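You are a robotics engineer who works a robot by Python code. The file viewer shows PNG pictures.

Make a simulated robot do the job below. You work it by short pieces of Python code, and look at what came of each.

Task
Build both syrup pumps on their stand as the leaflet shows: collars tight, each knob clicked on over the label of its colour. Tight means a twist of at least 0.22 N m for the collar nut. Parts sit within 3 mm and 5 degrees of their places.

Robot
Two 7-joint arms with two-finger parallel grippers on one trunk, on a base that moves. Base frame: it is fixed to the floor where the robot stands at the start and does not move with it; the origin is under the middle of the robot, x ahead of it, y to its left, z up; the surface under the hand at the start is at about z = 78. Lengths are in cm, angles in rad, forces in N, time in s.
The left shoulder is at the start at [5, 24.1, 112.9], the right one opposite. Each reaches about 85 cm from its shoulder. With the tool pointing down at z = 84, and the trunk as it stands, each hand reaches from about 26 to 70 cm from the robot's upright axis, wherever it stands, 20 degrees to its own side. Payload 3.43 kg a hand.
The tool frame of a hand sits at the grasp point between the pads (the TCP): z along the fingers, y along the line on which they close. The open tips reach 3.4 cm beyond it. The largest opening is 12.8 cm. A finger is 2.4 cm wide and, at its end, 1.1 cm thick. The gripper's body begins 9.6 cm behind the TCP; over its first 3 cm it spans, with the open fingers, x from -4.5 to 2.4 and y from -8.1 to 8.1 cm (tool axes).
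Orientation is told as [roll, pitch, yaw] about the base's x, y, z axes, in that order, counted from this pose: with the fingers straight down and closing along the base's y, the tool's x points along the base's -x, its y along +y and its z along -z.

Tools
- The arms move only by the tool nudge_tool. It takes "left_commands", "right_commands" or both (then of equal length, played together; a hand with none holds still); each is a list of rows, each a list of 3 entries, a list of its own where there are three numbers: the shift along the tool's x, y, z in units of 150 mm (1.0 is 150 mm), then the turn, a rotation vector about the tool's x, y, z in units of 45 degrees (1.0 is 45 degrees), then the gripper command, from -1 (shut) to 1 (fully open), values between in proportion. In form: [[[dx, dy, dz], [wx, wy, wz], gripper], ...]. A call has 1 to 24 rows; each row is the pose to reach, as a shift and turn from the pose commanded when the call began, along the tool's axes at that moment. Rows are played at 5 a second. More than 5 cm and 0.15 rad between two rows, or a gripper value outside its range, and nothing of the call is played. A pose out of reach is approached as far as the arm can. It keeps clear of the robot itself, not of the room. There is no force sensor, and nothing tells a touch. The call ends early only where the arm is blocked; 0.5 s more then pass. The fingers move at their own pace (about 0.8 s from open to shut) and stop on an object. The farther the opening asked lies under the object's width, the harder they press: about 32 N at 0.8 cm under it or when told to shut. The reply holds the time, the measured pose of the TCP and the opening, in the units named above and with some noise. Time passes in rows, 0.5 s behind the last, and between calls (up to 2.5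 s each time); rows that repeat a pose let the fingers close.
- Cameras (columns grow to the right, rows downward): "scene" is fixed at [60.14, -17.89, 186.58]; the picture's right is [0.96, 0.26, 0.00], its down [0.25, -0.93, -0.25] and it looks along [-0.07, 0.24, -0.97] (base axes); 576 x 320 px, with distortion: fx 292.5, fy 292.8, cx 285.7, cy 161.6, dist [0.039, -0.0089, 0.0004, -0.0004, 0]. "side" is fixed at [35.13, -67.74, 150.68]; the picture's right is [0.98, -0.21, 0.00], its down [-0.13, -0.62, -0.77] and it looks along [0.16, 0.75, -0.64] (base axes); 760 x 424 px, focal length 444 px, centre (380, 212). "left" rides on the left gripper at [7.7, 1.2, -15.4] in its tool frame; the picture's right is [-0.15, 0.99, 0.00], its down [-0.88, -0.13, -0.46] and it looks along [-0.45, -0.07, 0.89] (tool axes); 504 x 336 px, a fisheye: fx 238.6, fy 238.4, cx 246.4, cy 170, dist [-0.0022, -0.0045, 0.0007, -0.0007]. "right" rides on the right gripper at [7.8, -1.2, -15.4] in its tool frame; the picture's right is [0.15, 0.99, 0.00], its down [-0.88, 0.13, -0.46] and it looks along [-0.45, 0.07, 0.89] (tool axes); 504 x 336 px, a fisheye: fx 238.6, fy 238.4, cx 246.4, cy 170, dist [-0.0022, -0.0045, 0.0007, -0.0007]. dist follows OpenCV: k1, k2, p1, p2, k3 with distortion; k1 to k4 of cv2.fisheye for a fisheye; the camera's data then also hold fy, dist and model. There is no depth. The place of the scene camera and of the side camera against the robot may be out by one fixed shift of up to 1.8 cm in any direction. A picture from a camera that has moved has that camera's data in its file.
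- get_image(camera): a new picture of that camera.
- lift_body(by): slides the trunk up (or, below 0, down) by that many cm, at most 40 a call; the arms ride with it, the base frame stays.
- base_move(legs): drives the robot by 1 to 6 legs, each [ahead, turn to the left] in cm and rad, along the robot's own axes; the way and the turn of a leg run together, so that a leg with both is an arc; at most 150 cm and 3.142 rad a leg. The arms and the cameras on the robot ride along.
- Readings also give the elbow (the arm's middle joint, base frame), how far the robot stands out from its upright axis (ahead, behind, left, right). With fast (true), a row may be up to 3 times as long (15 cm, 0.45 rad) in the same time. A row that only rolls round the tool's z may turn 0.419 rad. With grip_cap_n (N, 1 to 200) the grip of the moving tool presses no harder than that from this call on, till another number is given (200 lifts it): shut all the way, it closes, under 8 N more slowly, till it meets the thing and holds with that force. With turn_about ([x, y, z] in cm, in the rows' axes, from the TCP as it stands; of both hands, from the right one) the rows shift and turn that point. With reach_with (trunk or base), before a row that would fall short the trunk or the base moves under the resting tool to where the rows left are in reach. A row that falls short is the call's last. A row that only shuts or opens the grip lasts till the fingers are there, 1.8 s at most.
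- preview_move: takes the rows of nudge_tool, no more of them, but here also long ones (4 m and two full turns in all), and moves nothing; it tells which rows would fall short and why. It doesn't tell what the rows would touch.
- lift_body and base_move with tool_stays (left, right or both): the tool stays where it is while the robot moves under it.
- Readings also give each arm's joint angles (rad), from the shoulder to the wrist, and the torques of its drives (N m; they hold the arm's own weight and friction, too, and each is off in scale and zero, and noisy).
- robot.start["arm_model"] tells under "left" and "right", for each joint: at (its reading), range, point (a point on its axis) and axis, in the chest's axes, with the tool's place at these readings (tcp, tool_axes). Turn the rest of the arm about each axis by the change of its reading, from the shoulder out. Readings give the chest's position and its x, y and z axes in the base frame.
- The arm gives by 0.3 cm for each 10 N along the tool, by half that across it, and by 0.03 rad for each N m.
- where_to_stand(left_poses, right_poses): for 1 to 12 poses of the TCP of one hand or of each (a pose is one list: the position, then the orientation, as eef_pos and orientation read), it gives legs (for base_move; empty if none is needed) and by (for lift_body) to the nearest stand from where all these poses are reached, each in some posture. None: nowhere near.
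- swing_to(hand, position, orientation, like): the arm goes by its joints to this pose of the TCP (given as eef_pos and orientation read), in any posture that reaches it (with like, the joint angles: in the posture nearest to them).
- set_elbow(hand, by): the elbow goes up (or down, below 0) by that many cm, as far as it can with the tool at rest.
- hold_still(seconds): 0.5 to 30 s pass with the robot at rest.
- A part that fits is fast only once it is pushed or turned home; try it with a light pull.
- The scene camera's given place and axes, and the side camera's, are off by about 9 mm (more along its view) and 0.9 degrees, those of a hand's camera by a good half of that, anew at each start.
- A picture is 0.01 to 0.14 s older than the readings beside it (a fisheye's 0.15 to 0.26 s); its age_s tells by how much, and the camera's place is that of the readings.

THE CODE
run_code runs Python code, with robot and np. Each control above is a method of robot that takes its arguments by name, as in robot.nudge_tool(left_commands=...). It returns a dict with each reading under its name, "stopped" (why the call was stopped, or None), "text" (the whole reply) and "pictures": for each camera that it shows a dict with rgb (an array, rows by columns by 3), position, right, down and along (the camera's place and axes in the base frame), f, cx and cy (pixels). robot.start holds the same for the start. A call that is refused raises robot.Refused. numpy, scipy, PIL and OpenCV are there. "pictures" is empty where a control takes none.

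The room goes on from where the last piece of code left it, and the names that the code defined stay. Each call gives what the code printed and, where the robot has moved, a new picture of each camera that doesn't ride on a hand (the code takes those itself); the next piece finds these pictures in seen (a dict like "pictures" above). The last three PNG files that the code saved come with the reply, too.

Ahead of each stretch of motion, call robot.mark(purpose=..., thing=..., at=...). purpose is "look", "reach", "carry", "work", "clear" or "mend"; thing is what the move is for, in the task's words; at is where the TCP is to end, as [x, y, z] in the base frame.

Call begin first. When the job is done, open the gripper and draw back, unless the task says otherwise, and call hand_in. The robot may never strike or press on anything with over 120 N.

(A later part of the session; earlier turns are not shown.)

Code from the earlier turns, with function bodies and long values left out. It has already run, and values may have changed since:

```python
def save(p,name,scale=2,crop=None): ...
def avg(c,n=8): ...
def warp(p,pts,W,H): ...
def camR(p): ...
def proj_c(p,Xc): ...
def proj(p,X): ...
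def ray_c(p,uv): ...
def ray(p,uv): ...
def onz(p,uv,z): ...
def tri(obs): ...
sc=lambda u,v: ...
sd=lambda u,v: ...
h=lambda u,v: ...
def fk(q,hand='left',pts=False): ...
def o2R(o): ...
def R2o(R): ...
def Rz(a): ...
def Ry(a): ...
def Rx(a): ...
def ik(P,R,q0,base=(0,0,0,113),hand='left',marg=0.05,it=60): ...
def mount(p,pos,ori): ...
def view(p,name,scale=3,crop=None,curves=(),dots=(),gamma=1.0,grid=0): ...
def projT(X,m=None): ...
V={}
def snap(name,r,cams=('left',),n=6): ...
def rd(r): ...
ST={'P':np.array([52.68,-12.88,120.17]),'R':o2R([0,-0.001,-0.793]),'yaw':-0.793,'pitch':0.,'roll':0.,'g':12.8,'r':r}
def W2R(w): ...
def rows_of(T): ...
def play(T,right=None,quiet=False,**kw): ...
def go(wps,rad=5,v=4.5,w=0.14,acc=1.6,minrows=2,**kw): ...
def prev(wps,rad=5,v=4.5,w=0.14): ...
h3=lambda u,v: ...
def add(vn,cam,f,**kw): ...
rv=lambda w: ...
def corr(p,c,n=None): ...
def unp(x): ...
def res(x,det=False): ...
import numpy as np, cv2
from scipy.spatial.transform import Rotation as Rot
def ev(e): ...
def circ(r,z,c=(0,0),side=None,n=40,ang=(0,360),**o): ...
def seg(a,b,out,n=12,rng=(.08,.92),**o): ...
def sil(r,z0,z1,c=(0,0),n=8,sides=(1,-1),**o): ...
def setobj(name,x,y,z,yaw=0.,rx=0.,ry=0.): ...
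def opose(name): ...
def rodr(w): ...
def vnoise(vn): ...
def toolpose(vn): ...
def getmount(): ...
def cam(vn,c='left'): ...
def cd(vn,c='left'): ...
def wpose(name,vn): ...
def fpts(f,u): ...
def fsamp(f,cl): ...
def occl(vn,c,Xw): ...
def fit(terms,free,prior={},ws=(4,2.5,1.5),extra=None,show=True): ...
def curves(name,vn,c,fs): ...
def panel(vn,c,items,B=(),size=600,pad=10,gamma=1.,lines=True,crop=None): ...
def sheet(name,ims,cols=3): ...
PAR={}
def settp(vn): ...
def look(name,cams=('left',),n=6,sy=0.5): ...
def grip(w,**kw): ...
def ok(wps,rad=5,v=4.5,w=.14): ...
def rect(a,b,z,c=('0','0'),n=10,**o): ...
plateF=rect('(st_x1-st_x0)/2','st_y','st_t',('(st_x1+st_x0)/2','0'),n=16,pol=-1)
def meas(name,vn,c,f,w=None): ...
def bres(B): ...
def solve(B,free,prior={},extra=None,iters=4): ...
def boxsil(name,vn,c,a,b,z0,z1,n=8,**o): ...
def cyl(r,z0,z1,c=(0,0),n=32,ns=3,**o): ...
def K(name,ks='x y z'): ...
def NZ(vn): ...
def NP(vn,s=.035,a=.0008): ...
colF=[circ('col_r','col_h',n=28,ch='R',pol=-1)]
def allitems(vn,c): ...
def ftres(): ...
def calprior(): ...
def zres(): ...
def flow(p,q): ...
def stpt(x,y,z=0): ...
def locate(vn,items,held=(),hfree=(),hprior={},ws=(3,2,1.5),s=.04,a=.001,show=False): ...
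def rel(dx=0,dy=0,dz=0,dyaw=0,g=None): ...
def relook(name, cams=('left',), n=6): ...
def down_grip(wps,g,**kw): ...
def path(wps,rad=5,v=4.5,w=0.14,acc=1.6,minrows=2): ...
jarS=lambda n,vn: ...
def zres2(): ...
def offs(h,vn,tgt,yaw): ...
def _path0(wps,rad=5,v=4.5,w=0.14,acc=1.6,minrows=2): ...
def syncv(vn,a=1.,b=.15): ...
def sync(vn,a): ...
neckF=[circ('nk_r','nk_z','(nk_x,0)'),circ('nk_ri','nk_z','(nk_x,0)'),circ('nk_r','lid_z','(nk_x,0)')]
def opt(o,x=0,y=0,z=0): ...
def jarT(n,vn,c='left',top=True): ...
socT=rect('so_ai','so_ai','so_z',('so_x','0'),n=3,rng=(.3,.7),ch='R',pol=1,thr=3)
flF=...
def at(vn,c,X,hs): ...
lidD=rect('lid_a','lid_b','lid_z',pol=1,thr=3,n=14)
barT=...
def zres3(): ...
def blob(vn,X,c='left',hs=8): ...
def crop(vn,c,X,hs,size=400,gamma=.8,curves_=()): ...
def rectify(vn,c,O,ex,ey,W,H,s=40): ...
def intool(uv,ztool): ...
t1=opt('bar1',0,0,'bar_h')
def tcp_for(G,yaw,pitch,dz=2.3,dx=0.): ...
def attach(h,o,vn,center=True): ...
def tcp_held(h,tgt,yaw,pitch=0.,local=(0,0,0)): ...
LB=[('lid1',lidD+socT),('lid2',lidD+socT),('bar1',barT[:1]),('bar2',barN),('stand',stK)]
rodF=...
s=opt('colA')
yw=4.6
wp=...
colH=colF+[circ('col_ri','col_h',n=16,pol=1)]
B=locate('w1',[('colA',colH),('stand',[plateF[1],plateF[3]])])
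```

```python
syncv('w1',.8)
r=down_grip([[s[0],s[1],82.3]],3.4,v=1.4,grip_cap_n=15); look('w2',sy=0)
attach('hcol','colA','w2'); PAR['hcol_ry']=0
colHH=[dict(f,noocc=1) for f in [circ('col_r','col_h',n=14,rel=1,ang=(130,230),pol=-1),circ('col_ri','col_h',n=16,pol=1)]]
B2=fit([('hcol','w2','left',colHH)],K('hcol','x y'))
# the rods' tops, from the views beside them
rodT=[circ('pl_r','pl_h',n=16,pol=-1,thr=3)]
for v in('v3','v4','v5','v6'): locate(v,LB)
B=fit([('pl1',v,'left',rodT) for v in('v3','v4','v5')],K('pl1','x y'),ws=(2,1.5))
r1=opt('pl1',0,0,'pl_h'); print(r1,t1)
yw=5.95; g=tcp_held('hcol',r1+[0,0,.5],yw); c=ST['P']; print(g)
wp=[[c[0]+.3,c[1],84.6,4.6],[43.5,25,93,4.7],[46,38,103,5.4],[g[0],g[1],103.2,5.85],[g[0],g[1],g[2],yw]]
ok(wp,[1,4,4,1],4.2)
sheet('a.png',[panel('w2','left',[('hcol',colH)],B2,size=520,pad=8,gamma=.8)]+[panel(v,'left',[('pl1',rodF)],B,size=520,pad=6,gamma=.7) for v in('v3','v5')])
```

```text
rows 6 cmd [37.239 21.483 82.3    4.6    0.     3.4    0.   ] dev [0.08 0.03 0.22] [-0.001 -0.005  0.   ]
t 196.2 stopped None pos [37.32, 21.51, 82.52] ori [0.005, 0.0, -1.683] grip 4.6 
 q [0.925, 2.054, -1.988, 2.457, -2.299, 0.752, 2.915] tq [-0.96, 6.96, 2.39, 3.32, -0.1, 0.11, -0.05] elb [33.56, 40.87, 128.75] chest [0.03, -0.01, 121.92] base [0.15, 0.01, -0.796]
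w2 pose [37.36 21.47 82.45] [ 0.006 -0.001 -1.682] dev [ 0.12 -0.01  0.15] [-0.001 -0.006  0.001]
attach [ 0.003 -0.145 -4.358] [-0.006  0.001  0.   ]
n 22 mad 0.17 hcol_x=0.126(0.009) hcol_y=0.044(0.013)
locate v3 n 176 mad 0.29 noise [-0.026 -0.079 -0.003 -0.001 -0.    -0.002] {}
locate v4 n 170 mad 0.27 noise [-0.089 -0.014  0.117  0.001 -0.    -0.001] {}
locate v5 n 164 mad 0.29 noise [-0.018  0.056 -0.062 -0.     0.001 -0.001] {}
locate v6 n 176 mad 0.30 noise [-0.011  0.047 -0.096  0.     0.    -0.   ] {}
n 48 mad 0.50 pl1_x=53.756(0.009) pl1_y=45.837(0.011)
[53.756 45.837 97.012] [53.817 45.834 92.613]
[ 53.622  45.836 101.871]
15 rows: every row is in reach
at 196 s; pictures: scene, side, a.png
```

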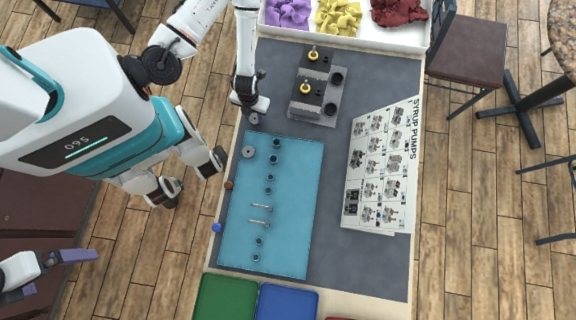

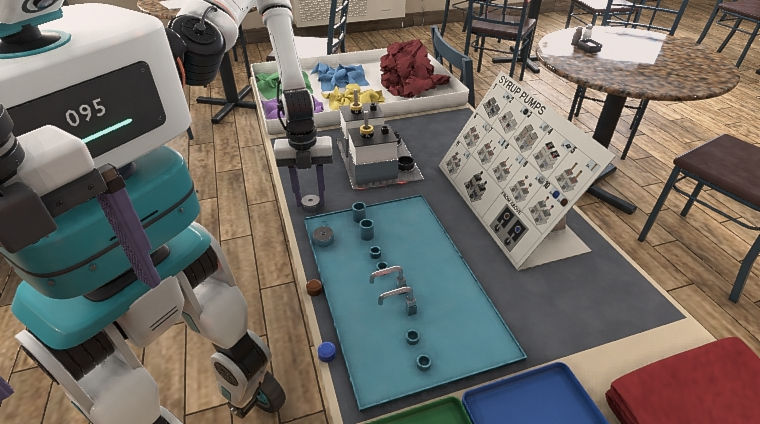

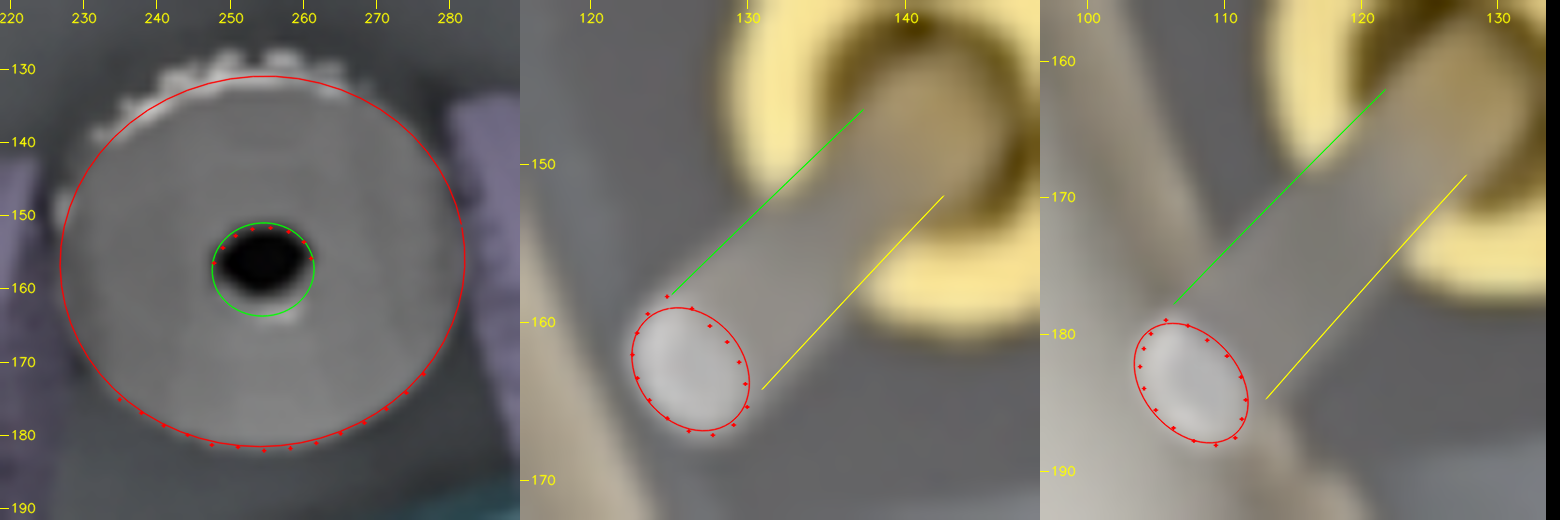

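```python
robot.mark(purpose='carry',thing='collar nut',at=[float(g[0]),float(g[1]),96])
r=go(wp,rad=[1,4,4,1],v=4.2); look('w3',('left','side'),sy=0)
LA=[('lid1',lidD+socT),('lid2',lidD+socT),('bar2',barT[:1]),('stand',[plateF[1]])]
B=locate('w3',LA,[('hcol',colHH)],K('hcol','x y')); d,w=offs('hcol','w3',r1,0)
sheet('a.png',[panel('w3','left',[('hcol',colH),('pl1',rodF),('bar1',flF[:3])],B,size=700,pad=8,gamma=.8),panel('w3','left',[('lid1',lidD),('lid2',lidD)],B,size=700,pad=8,gamma=.8)])
```

```text
rows 15 cmd [ 53.622  45.836 101.871   5.95    0.      3.4     0.   ] dev [ 0.22 -0.06  0.12] [0.001 0.002 0.004]
t 199.7 stopped None pos [53.84, 45.78, 101.99] ori [0.0, 0.002, -0.329] grip 4.56 
 q [1.358, 2.339, -1.463, 1.541, -1.421, 1.529, 2.812] tq [-4.66, 3.39, 6.87, 0.07, 0.0, 0.09, -0.11] elb [23.67, 43.92, 126.54] chest [0.03, 0.01, 122.16] base [0.15, 0.01, -0.796]
w3 pose [ 53.84  45.84 102.02] [-0.   -0.   -0.33] dev [0.22 0.01 0.15] [-0.001 -0.     0.003]
locate w3 n 116 mad 0.34 noise [-0.098  0.001 -0.031  0.001 -0.001 -0.004] {'hcol_x': 0.117, 'hcol_y': 0.04}
offset [0.119 0.01  0.62 ] rot [-0.    -0.001  1.349]
at 200 s; pictures: scene, side, a.png
```

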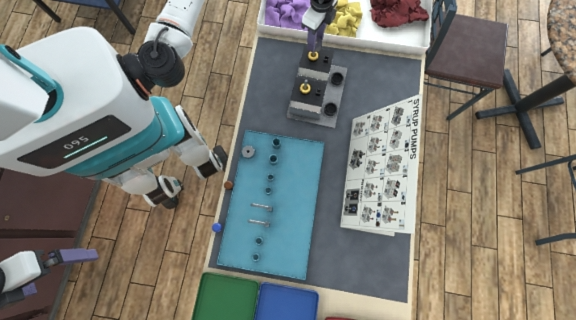

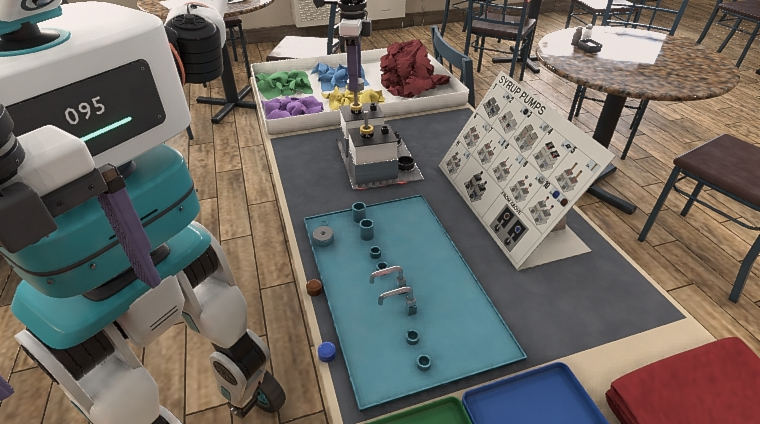

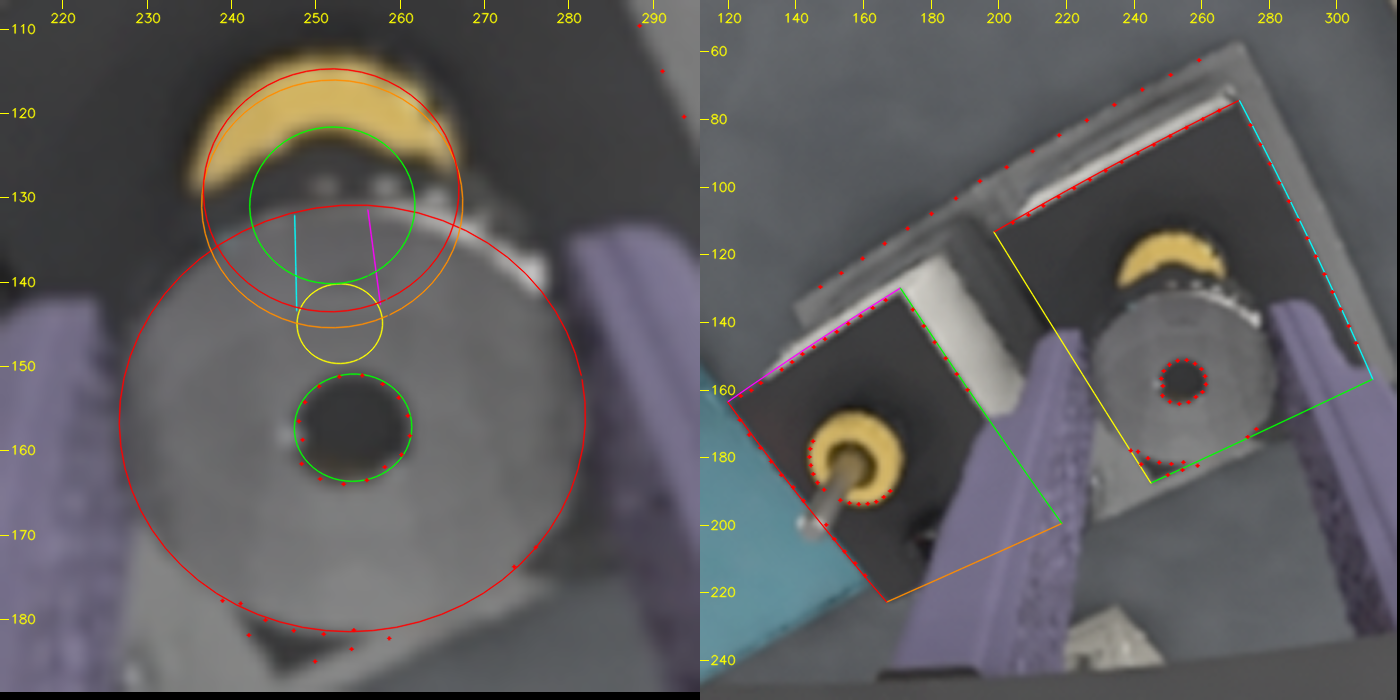

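```python
r=go([rel(-.1,-.01,-.6),rel(-.1,-.01,-3.1)],rad=.3,v=.8); look('w4',('left',),sy=0)
B=locate('w4',LA,[('hcol',colHH[:1])],K('hcol','x'),{'hcol_x':(.12,.03)}); d,w=offs('hcol','w4',t1,0)
sheet('a.png',[panel('w4','left',[('hcol',colH),('pl1',rodF),('bar1',flF[:3])],B,size=600,pad=8,gamma=.8,lines=l) for l in(0,1)])
```

```text
rows 7 cmd [53.522 45.826 98.771  5.95   0.     3.4    0.   ] dev [ 0.17 -0.01  0.1 ] [-0.002 -0.     0.001]
t 201.3 stopped None pos [53.69, 45.82, 98.87] ori [-0.002, -0.001, -0.332] grip 4.56 
 q [1.396, 2.337, -1.555, 1.553, -1.447, 1.463, 2.815] tq [-4.0, 2.83, 6.86, 0.68, -0.06, 0.03, -0.05] elb [23.73, 43.95, 125.44] chest [0.08, 0.01, 122.11] base [0.15, 0.01, -0.796]
w4 pose [53.64 45.9  98.81] [-0.001 -0.    -0.332] dev [0.12 0.08 0.04] [-0.001  0.     0.001]
locate w4 n 117 mad 0.40 noise [-0.068  0.014  0.101 -0.001 -0.002 -0.   ] {'hcol_x': 0.137}
offset [-0.097  0.066  1.944] rot [-0.003 -0.     1.35 ]
at 201 s; pictures: scene, side, a.png
```

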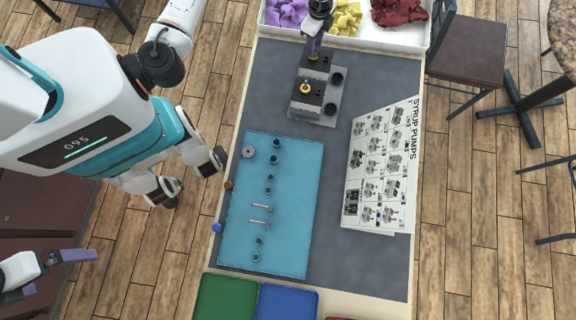

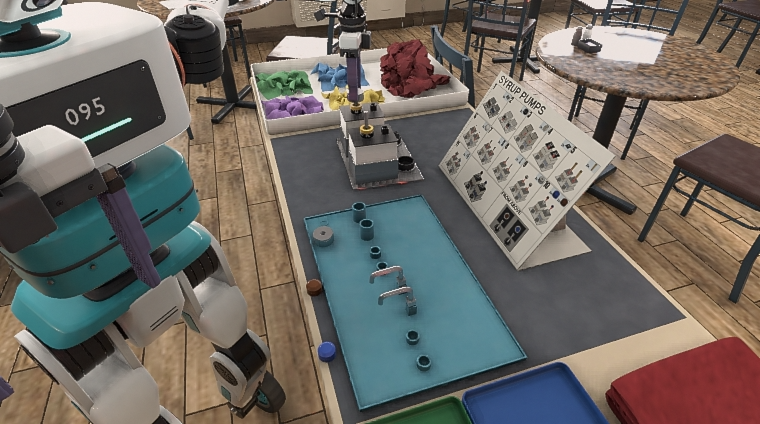

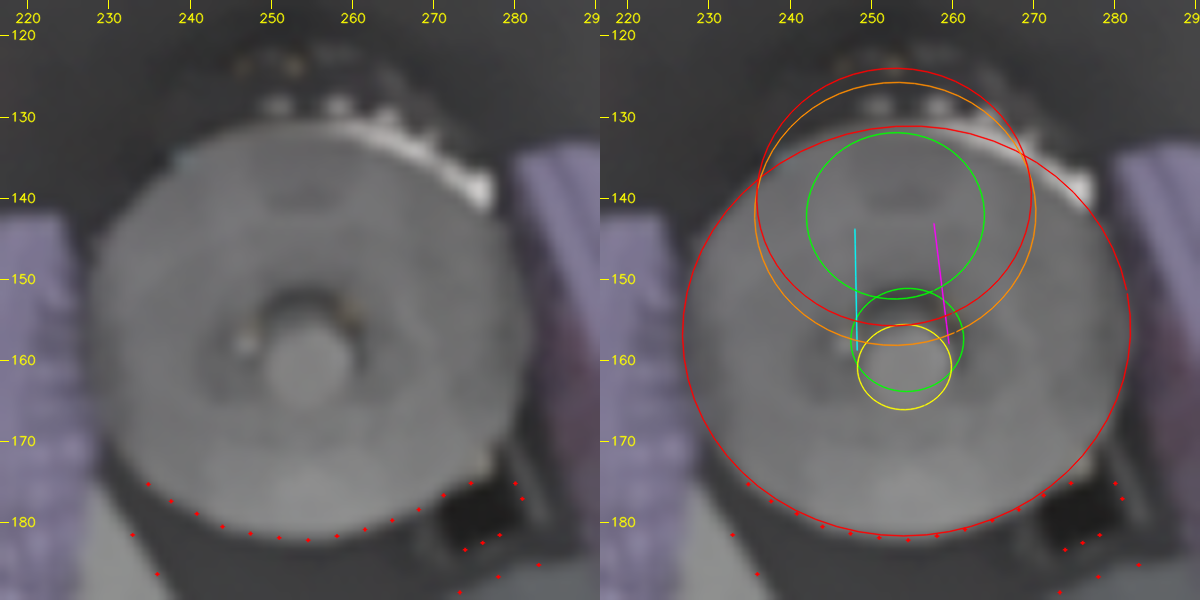

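```python
r=go([rel(.06,-.04,-.6),rel(.06,-.04,-2.7)],rad=.3,v=.8); look('w5',('left',),sy=0)
B=locate('w5',LA,[('hcol',colHH[:1])],K('hcol','x'),{'hcol_x':(.12,.03)}); d,w=offs('hcol','w5',t1,0)
if V['w5']['TP'][0][2]-ST['P'][2]<.2:
    r=go([rel(-d[0]*.5,-d[1]*.5,-.5)],v=.3); look('w6',('left','side'),sy=0)
    B=locate('w6',LA,[('hcol',colHH[:1])],K('hcol','x'),{'hcol_x':(.12,.03)}); d,w=offs('hcol','w6',t1,0)
```

```text
rows 7 cmd [53.582 45.786 96.071  5.95   0.     3.4    0.   ] dev [0.11 0.16 0.36] [-0.    -0.001  0.001]
t 202.9 stopped None pos [53.69, 45.95, 96.43] ori [0.0, -0.001, -0.332] grip 4.52 
 q [1.414, 2.327, -1.623, 1.553, -1.461, 1.407, 2.819] tq [-4.09, 1.08, 4.87, 1.18, 0.42, -0.12, -0.02] elb [24.13, 43.87, 124.72] chest [-0.09, -0.08, 121.73] base [0.15, 0.01, -0.796]
w5 pose [53.76 45.95 96.41] [ 0.002 -0.001 -0.331] dev [0.18 0.16 0.34] [ 0.002 -0.002  0.002]
locate w5 n 120 mad 0.52 noise [-0.148 -0.068 -0.037  0.    -0.001 -0.001] {'hcol_x': 0.224}
offset [ 0.036  0.019 -0.596] rot [-0.001 -0.004  1.35 ]
at 203 s; pictures: scene, side
```

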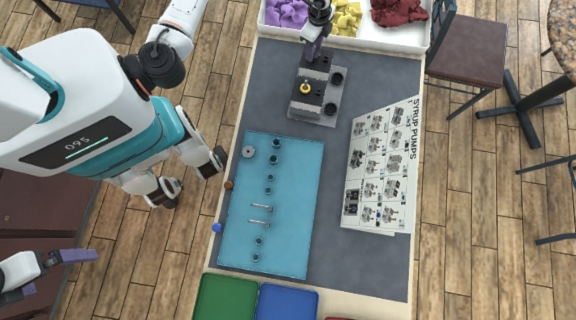

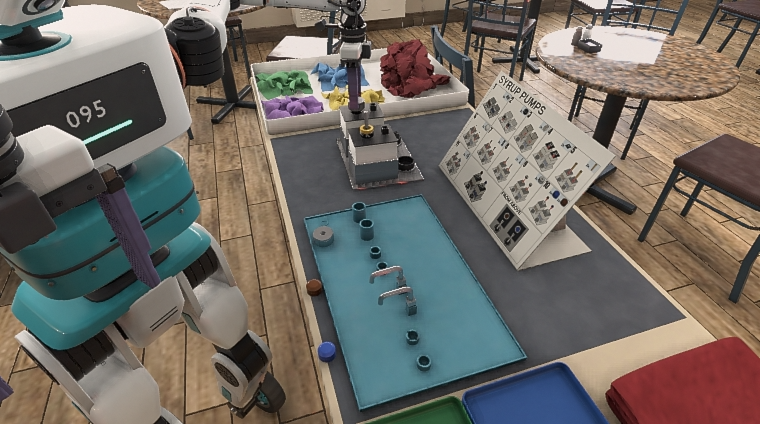

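```python
look('w5b',('left','side'),sy=0)
PAR['hcol_x']=.126
colC=[circ('col_r','col_h'),circ('col_ri','col_h'),circ('col_r',0)]
sheet('a.png',[panel('w5','left',[('hcol',colC)],size=520,pad=10,gamma=.7,lines=l) for l in(0,1)]+[panel('w4','left',[('hcol',colC)],size=520,pad=10,gamma=.7,lines=0)]+[panel('w5b','side',[('hcol',colC),('lid1',neckF[:1]+neckF[2:])],size=520,pad=6,gamma=.7,lines=l) for l in(0,1)]+[panel('f1','left',[('colA',colC)],size=520,pad=6,gamma=.7,lines=1)])
```

```text
w5b pose [53.76 45.95 96.41] [ 0.002 -0.001 -0.331] dev [0.18 0.16 0.34] [ 0.002 -0.002  0.002]
at 203 s; pictures: a.png
```

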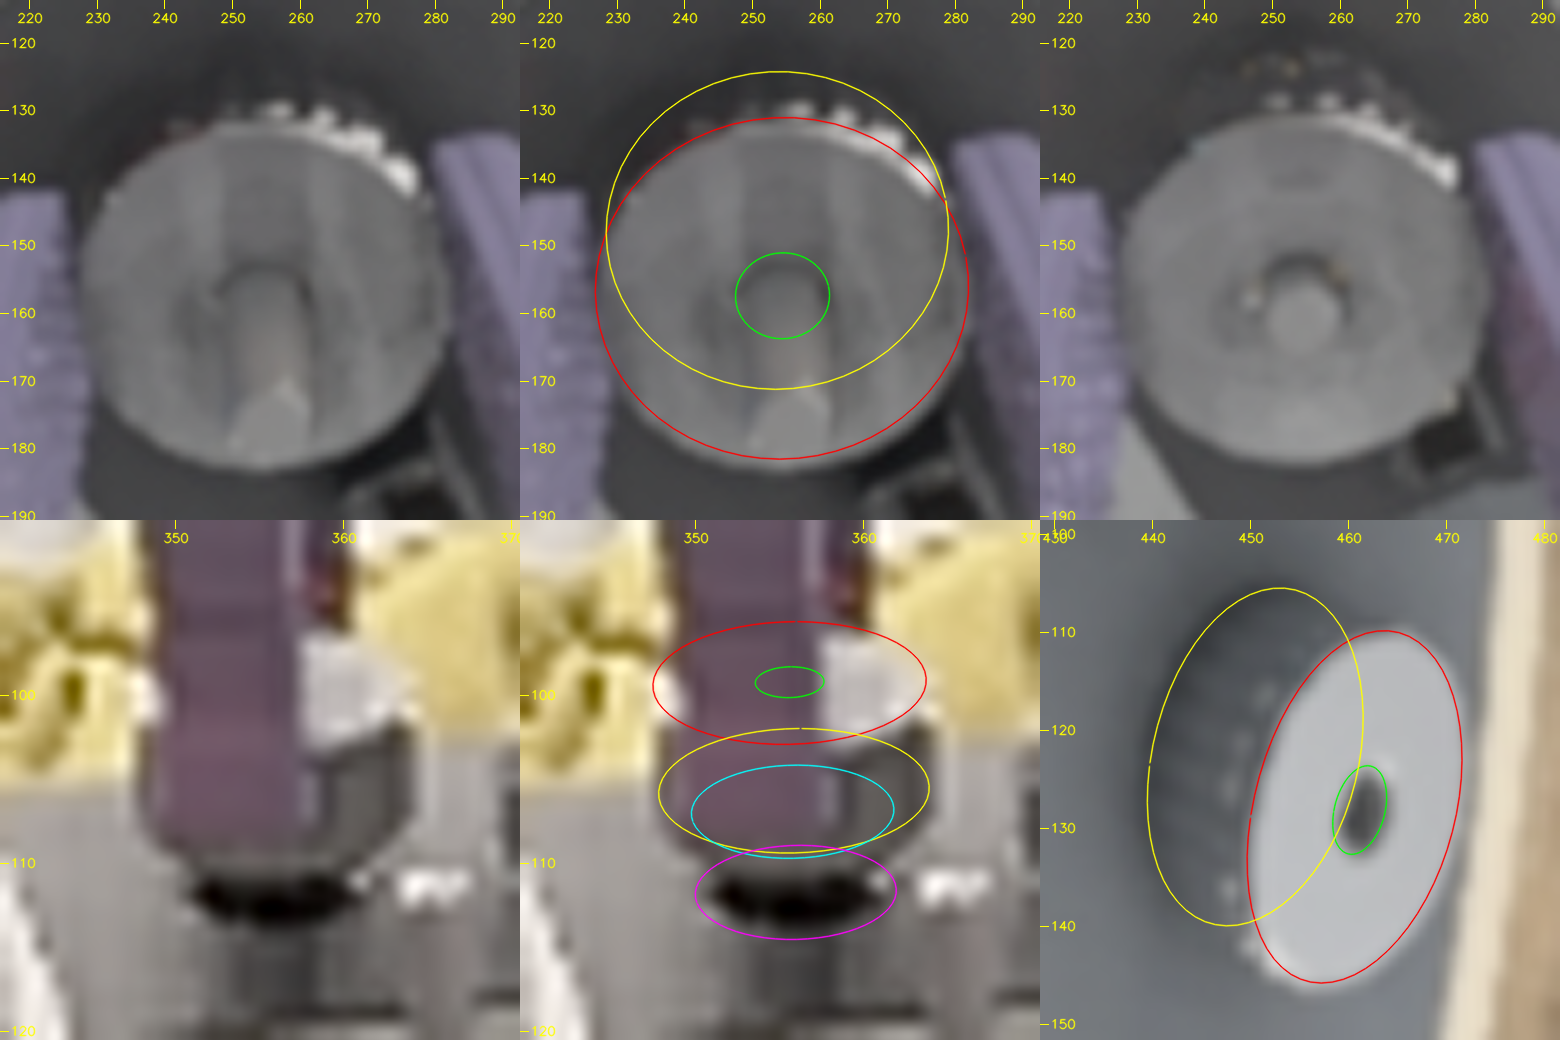

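```python
def screw(dyaw,dz,off,shift=(0,0),w=.145,g=None,**kw):
    n=max(2,int(np.ceil(abs(dyaw)/w))); u=np.arange(1,n+1)/n
    A=ST['P'][:2]+(Rz(ST['yaw'])@np.r_[off,0])[:2]; T=[]
    for x in u:
        y=ST['yaw']+dyaw*x; p=A+np.array(shift)*min(1,x*3)-(Rz(y)@np.r_[off,0])[:2]
        T.append([p[0],p[1],ST['P'][2]+dz*x,y,0,ST['g'] if g is None else g,0])
    r=play(T,quiet=True,**kw); rep(r); return r
def rep(r):
    dp=np.array(r['left_eef_pos'])-ST['P']; dw=Rot.from_matrix(o2R(r['left_orientation'])@ST['R'].T).as_rotvec()
    print('yaw %.3f q7 %.2f z %.2f cmd %.2f dev'%(ST['yaw'],r['left_joint angles'][6],r['left_eef_pos'][2],ST['P'][2]),dp.round(2),dw.round(3),'tq',r['left_joint torques'],'grip',r['left_grip_width'],r['stopped'] or '')
robot.mark(purpose='work',thing='collar nut',at=[53.8,45.85,95.3])
off=np.array([.19,.04])
r=screw(-1.45,-.05,off,(.05,.06)); look('w6',('left','side'),sy=0)
sheet('a.png',[panel('w6','left',[('hcol',colC)],size=520,pad=10,gamma=.7,lines=l) for l in(0,1)]+[panel('w6','side',[('hcol',colC),('lid1',neckF[:1]+neckF[2:])],size=520,pad=6,gamma=.7,lines=0)])
```

```text
yaw 4.500 q7 1.36 z 96.24 cmd 96.02 dev [0.04 0.02 0.22] [-0.002 -0.006 -0.003] tq [-5.02, 3.12, 5.44, 0.68, -0.05, 0.29, -0.14] grip 4.5 
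w6 pose [53.88 45.98 96.3 ] [ 0.006 -0.001 -1.786] dev [ 0.06 -0.04  0.28] [-0.003 -0.005 -0.003]
at 205 s; pictures: scene, side, a.png
```

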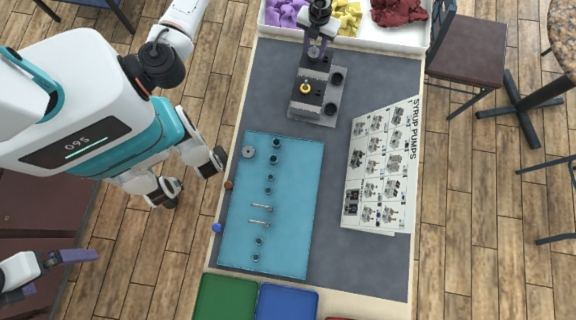

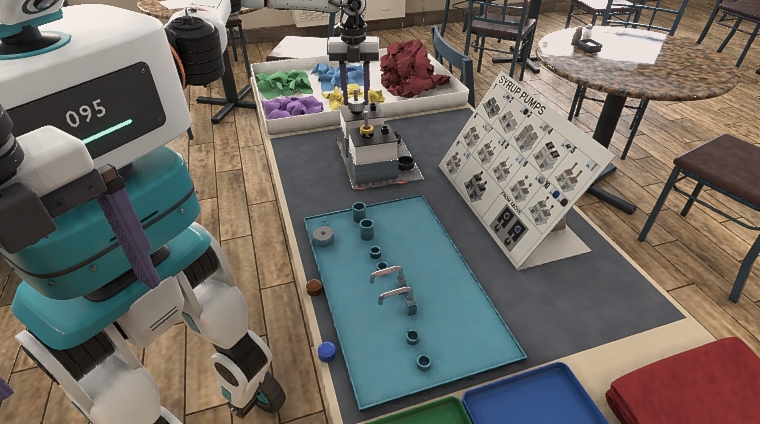

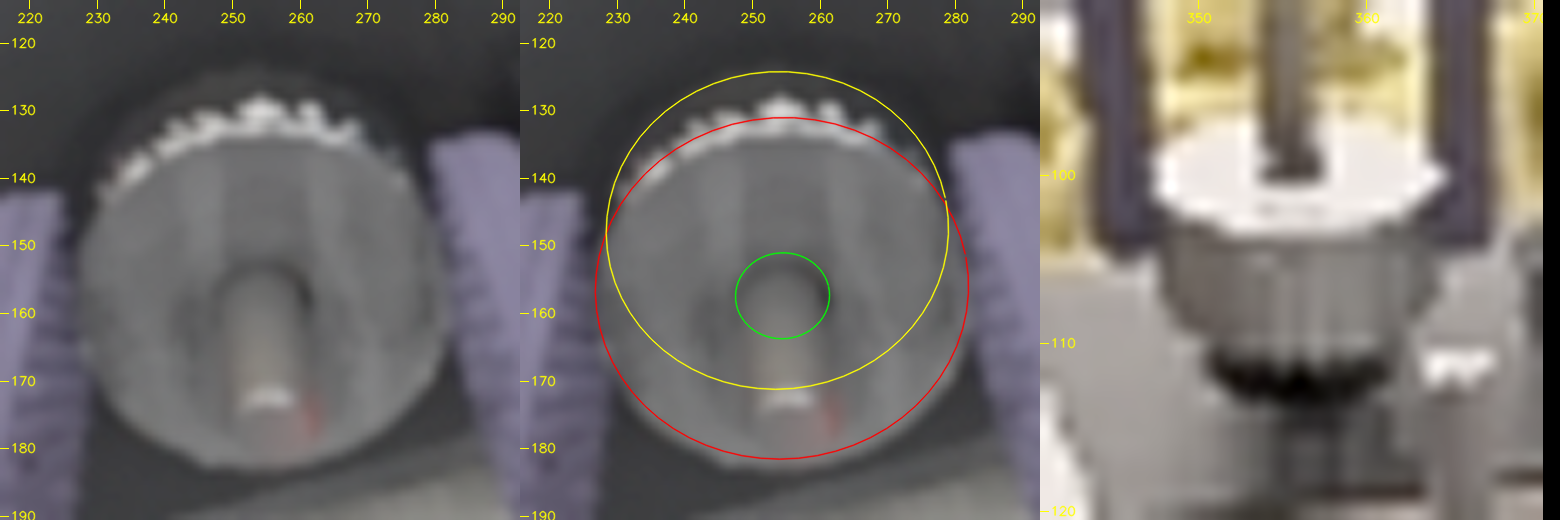

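```python
r=screw(-2.1,-.17,off); look('w7',('left','side'),sy=0)
if abs(r['left_joint torques'][6]+.07)<.16:
    r=screw(-2.1,-.17,off); look('w8',('left','side'),sy=0)
vs=[v for v in('w7','w8') if v in V]
sheet('a.png',[panel(v,'left',[('hcol',colC)],size=420,pad=10,gamma=.7,lines=0) for v in vs]+[crop(v,'side',t1,14,420) for v in vs],4)
```

```text
yaw 2.400 q7 -0.73 z 96.11 cmd 95.85 dev [ 0.04 -0.09  0.26] [ 0.004  0.001 -0.005] tq [-4.35, 0.95, 5.53, 1.32, 0.08, -0.48, -0.13] grip 4.5 
w7 pose [54.01 45.72 96.13] [-0.002 -0.001  2.397] dev [ 0.02 -0.01  0.28] [ 0.002 -0.    -0.004]
yaw 0.300 q7 -2.83 z 96.22 cmd 95.68 dev [0.15 0.05 0.54] [ 0.003 -0.002 -0.002] tq [-4.73, 0.52, 4.92, 1.27, 0.11, -0.1, -0.14] grip 4.5 
w8 pose [53.76 45.78 96.12] [ 0.002 -0.004  0.298] dev [0.11 0.05 0.44] [ 0.003 -0.003 -0.002]
at 212 s; pictures: scene, side, a.png
```

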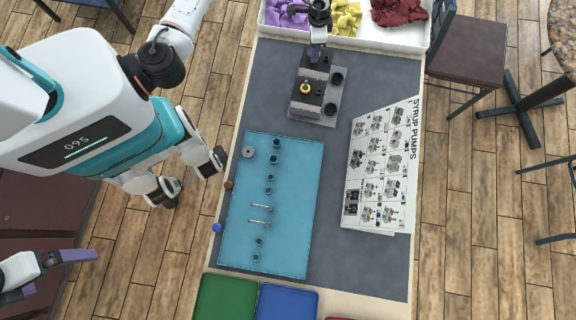

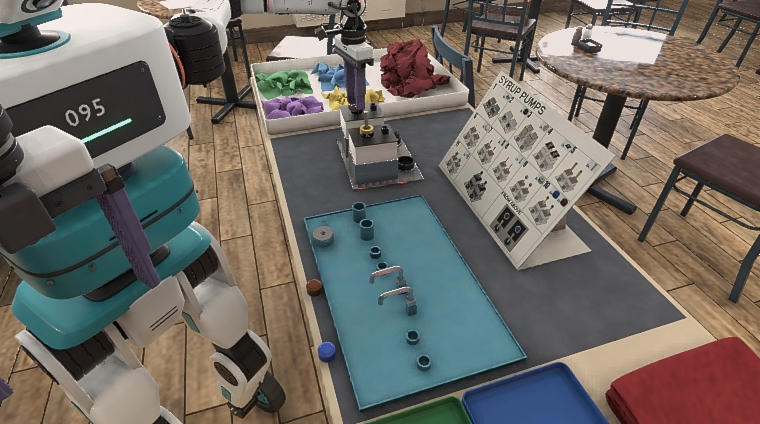

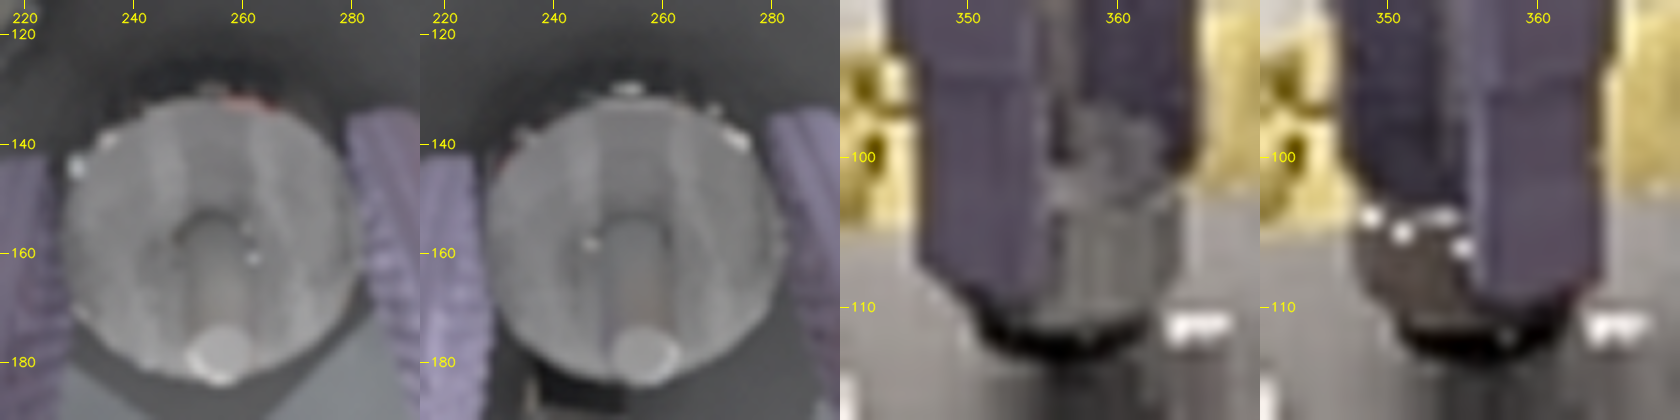

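```python
def roll(dyaw,w=.4,g=None,pre=None,post=None,**kw):
    n=int(np.ceil(abs(dyaw)/w))+1; sp=np.ones(n); sp[0]=sp[-1]=.5; u=np.cumsum(sp)/sp.sum()
    base=np.r_[ST['P'],ST['yaw'],0,ST['g'] if g is None else g,0]; T=[]
    if pre is not None:
        for q in pre: base=np.array(q,float); T.append(base.copy())
    for x in u: t=base.copy(); t[3]+=dyaw*x; T.append(t)
    if post is not None:
        for q in post: t=T[-1].copy(); t[2]+=q[0]; t[5]=q[1]; T.append(t)
    # the commanded axes are taken as exact, so that these rows are pure rolls
    ST['R']=W2R([0,0,0,ST['yaw'],0,0,0])
    r=play(T,quiet=True,**kw); rep(r); return r
A=ST['P'][:2]+(Rz(ST['yaw'])@np.r_[off,0])[:2]; print(A); c=ST['P']; y=ST['yaw']
r=roll(5.7,pre=[[c[0],c[1],96.0,y,0,4.0,0],[c[0],c[1],96.0,y,0,5.7,0],[A[0],A[1],96.0,y,0,5.7,0]],post=[(-.25,5.7),(0,3.4)])
look('w9',('left','side'),sy=0)
B=locate('w9',LA); setobj('col1',t1[0],t1[1],91.7); B2=fit([('col1','w9','left',colHH[:1]+[circ('col_r','col_h',n=14,rel=1,ang=(-50,50),pol=-1,noocc=1)])],K('col1','x y z'),{'col1_x':(t1[0],.04),'col1_y':(t1[1],.04)}); print(toolpose('w9')[0])
sheet('a.png',[panel('w9','left',[('col1',colC)],B2,size=520,pad=10,gamma=.7,lines=l) for l in(0,1)]+[crop('w9','side',t1,14,520)])
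```

```text
[53.825 45.821]
yaw 6.000 q7 2.87 z 95.89 cmd 95.75 dev [ 0.17 -0.02  0.14] [ 0.006  0.004 -0.004] tq [-4.14, 2.5, 6.64, 0.8, -0.01, 0.06, -0.09] grip 4.55 
w9 pose [53.98 45.81 95.84] [ 0.004  0.004 -0.286] dev [ 0.15 -0.01  0.09] [ 0.005  0.003 -0.003]
locate w9 n 101 mad 0.47 noise [-0.086 -0.018  0.001 -0.    -0.001  0.001] {}
n 26 mad 0.21 col1_x=53.799(0.020) col1_y=45.896(0.014) col1_z=91.859(0.045)
[53.891 45.796 95.844]
at 218 s; pictures: scene, side, a.png
```

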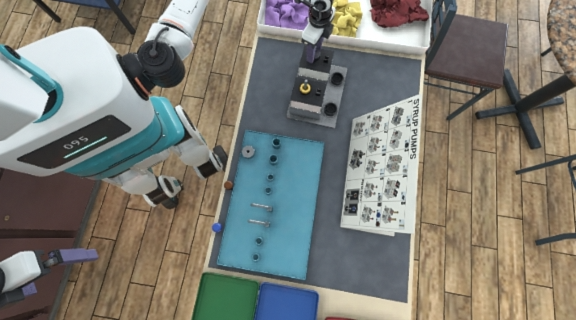

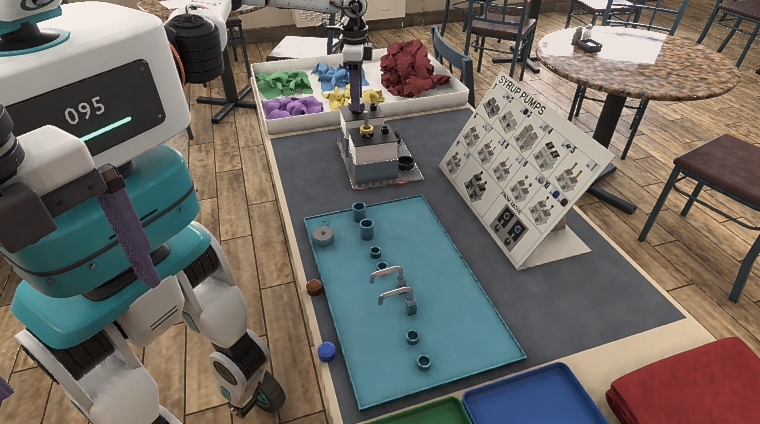

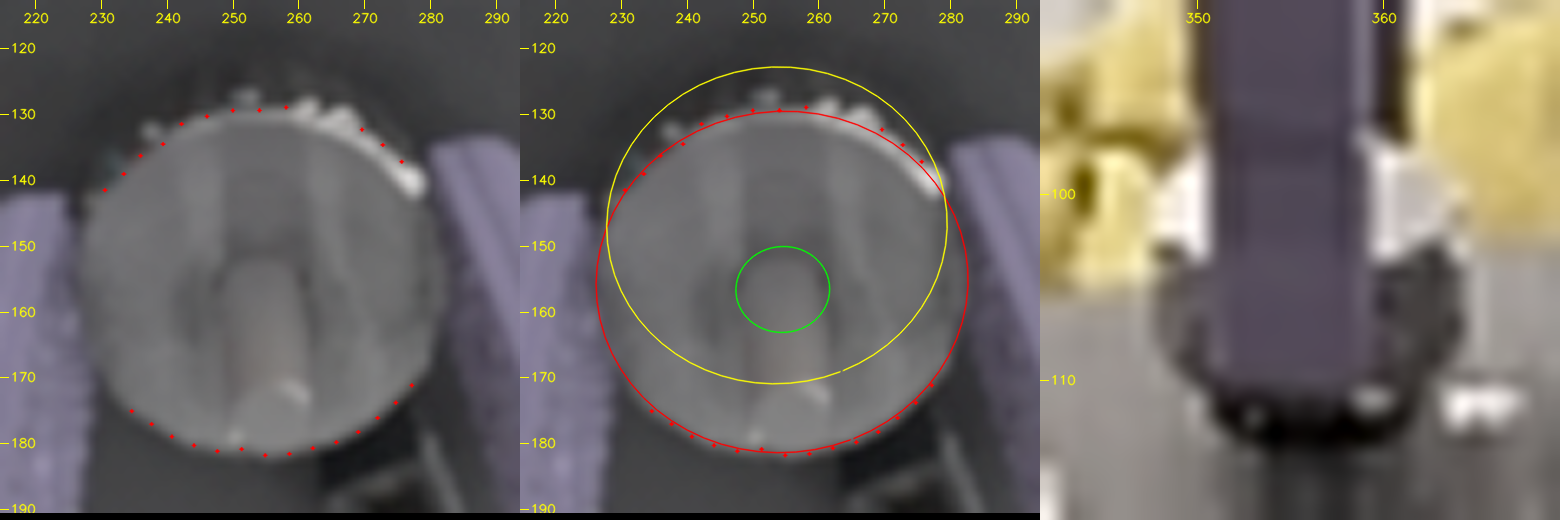

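```python
def stroke(dyaw,dz,w=.3,**kw):
    c=ST['P']; return roll(dyaw,w,pre=[[c[0],c[1],c[2]+dz,ST['yaw'],0,ST['g'],0]],**kw)
r=stroke(-2.85,-.2); look('x1',('left','side'),sy=0); vs=['x1']
if abs(r['left_joint torques'][6]+.07)<.2:
    r=stroke(-2.85,-.15); look('x2',('left','side'),sy=0); vs.append('x2')
sheet('a.png',[panel(v,'left',[('col1',colC)],size=420,pad=10,gamma=.7,lines=0) for v in vs]+[crop(v,'side',t1,14,420) for v in vs],4)
```

```text
yaw 3.150 q7 0.02 z 95.79 cmd 95.55 dev [-0.04  0.14  0.24] [ 0.002  0.001 -0.002] tq [-4.7, 1.72, 6.48, 1.05, 0.21, 0.0, -0.08] grip 4.54 
x1 pose [53.83 45.92 95.78] [-0.001 -0.001 -3.134] dev [0.01 0.1  0.23] [ 0.001  0.001 -0.001]
yaw 0.300 q7 -2.83 z 95.76 cmd 95.40 dev [ 0.2  -0.11  0.36] [ 0.001 -0.001 -0.004] tq [-4.55, 0.24, 6.17, 1.59, 0.5, 0.04, -0.1] grip 4.54 
x2 pose [53.92 45.77 95.67] [ 0.    -0.002  0.296] dev [ 0.1  -0.05  0.27] [ 0.001 -0.001 -0.004]
at 223 s; pictures: scene, side, a.png
```

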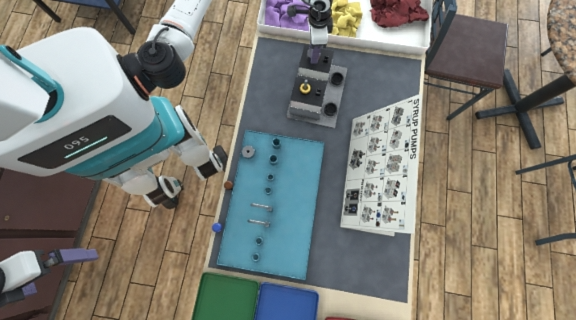

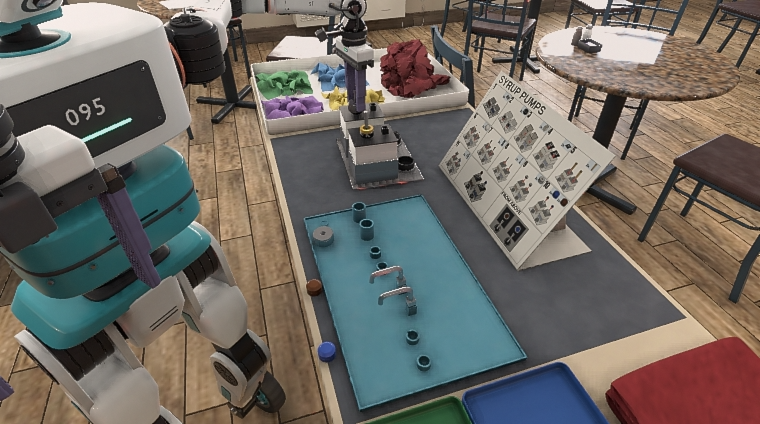

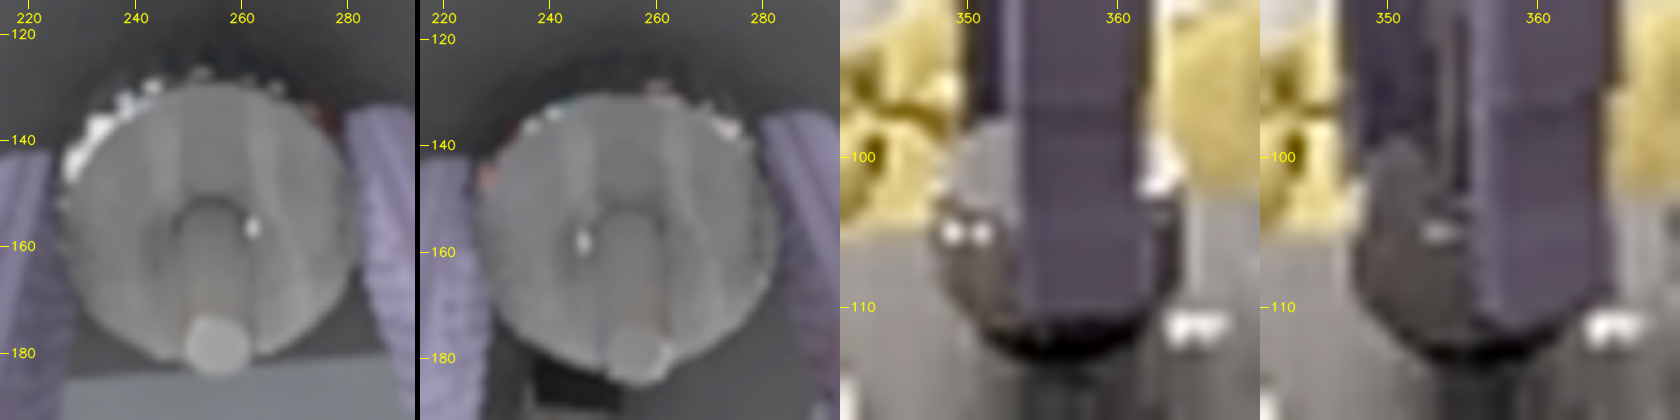

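```python
def rewind(zup,zgrip,dy=5.7,xy=None):
    c=ST['P']; y=ST['yaw']; A=c[:2] if xy is None else xy
    z0=ST['r']['left_eef_pos'][2]-.1
    return roll(dy,pre=[[c[0],c[1],z0,y,0,ST['g'],0],[c[0],c[1],z0,y,0,5.7,0],[A[0],A[1],zup,y,0,5.7,0]],post=[(zgrip-zup,5.7),(0,3.4)])
r=rewind(95.9,95.5)
r=stroke(-2.85,-.2); look('x3',('left','side'),sy=0); vs=['x3']
if abs(r['left_joint torques'][6]+.07)<.2:
    r=stroke(-2.85,-.13); look('x4',('left','side'),sy=0); vs.append('x4')
sheet('a.png',[panel(v,'left',[('col1',colC)],size=420,pad=10,gamma=.7,lines=0) for v in vs]+[crop(v,'side',t1,14,420) for v in vs],4)
```

```text
yaw 6.000 q7 2.87 z 95.78 cmd 95.50 dev [ 0.24 -0.08  0.28] [ 0.003 -0.002  0.003] tq [-4.23, 2.31, 6.44, 0.2, -0.03, 0.02, -0.12] grip 4.56 
yaw 3.150 q7 0.02 z 95.54 cmd 95.30 dev [0.12 0.09 0.24] [ 0.001 -0.003 -0.002] tq [-4.56, 1.36, 6.7, 1.06, 0.14, -0.08, -0.16] grip 4.55 
x3 pose [53.89 45.88 95.5 ] [-0.     0.002 -3.136] dev [0.06 0.05 0.2 ] [ 0.    -0.002 -0.003]
yaw 0.300 q7 -2.83 z 95.35 cmd 95.17 dev [ 0.2  -0.07  0.18] [ 0.003 -0.004 -0.003] tq [-3.98, 0.5, 5.59, 1.03, 0.17, 0.22, -0.1] grip 4.56 
x4 pose [54.03 45.77 95.34] [ 0.001 -0.004  0.297] dev [ 0.2  -0.06  0.17] [ 0.002 -0.003 -0.003]
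at 235 s; pictures: scene, side, a.png
```

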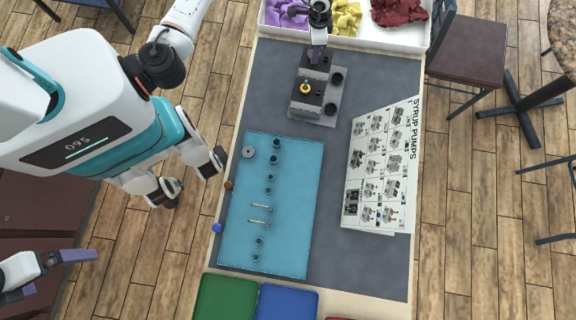

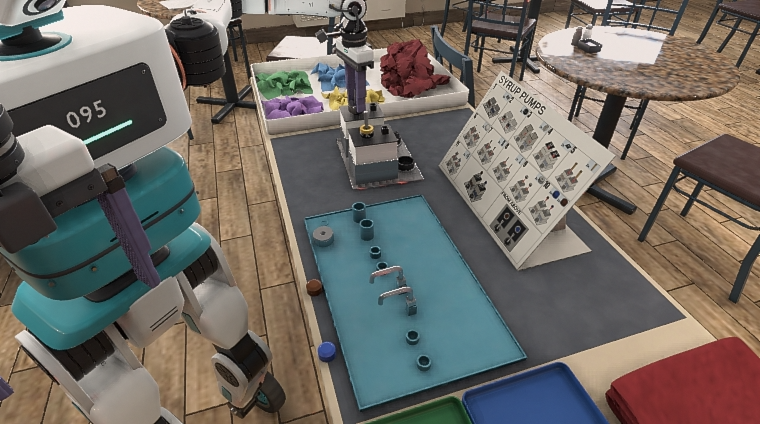

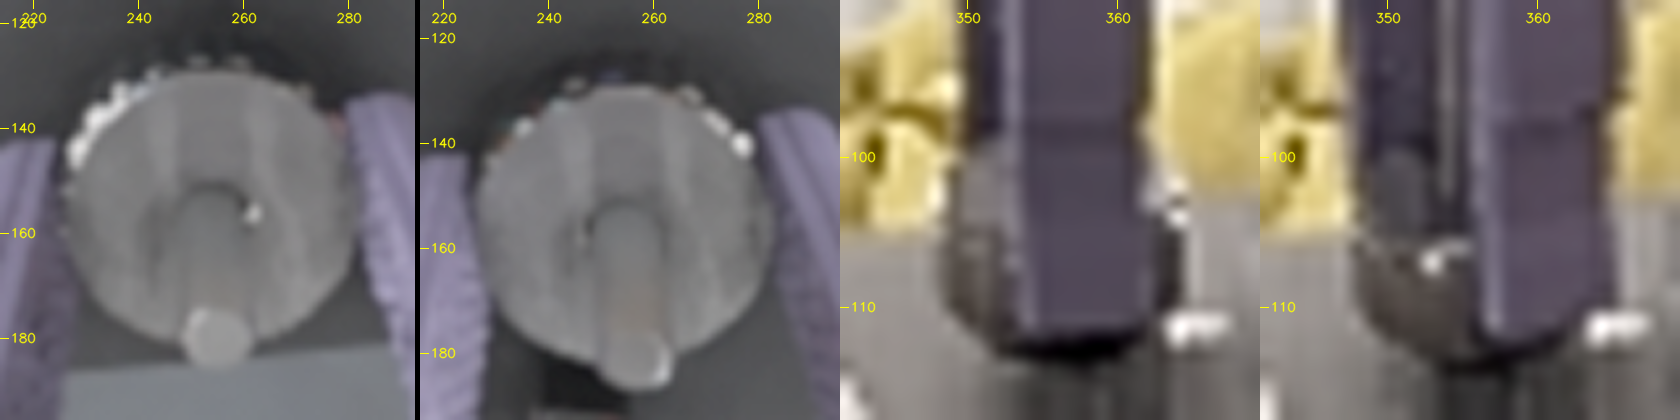

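```python
look('z0',('left',),sy=0)
view(V['z0']['left'],'a.png',scale=2.5,gamma=.8)
p=robot.get_image(camera='side')
print(type(p), p.keys() if isinstance(p,dict) else None)
pp=p['pictures']['side'] if 'pictures' in p else p
view(pp,'b.png',scale=2,gamma=.9)
p=robot.get_image(camera='scene'); pp=p['pictures']['scene'] if 'pictures' in p else p
view(pp,'c.png',scale=2.5,gamma=.9)
```

```text
z0 pose [54.03 45.77 95.34] [ 0.001 -0.004  0.297] dev [ 0.2  -0.06  0.17] [ 0.002 -0.003 -0.003]
<class 'dict'> dict_keys(['stopped', 'text', 'taken', 'pictures'])
at 235 s; pictures: a.png, b.png, c.png
```

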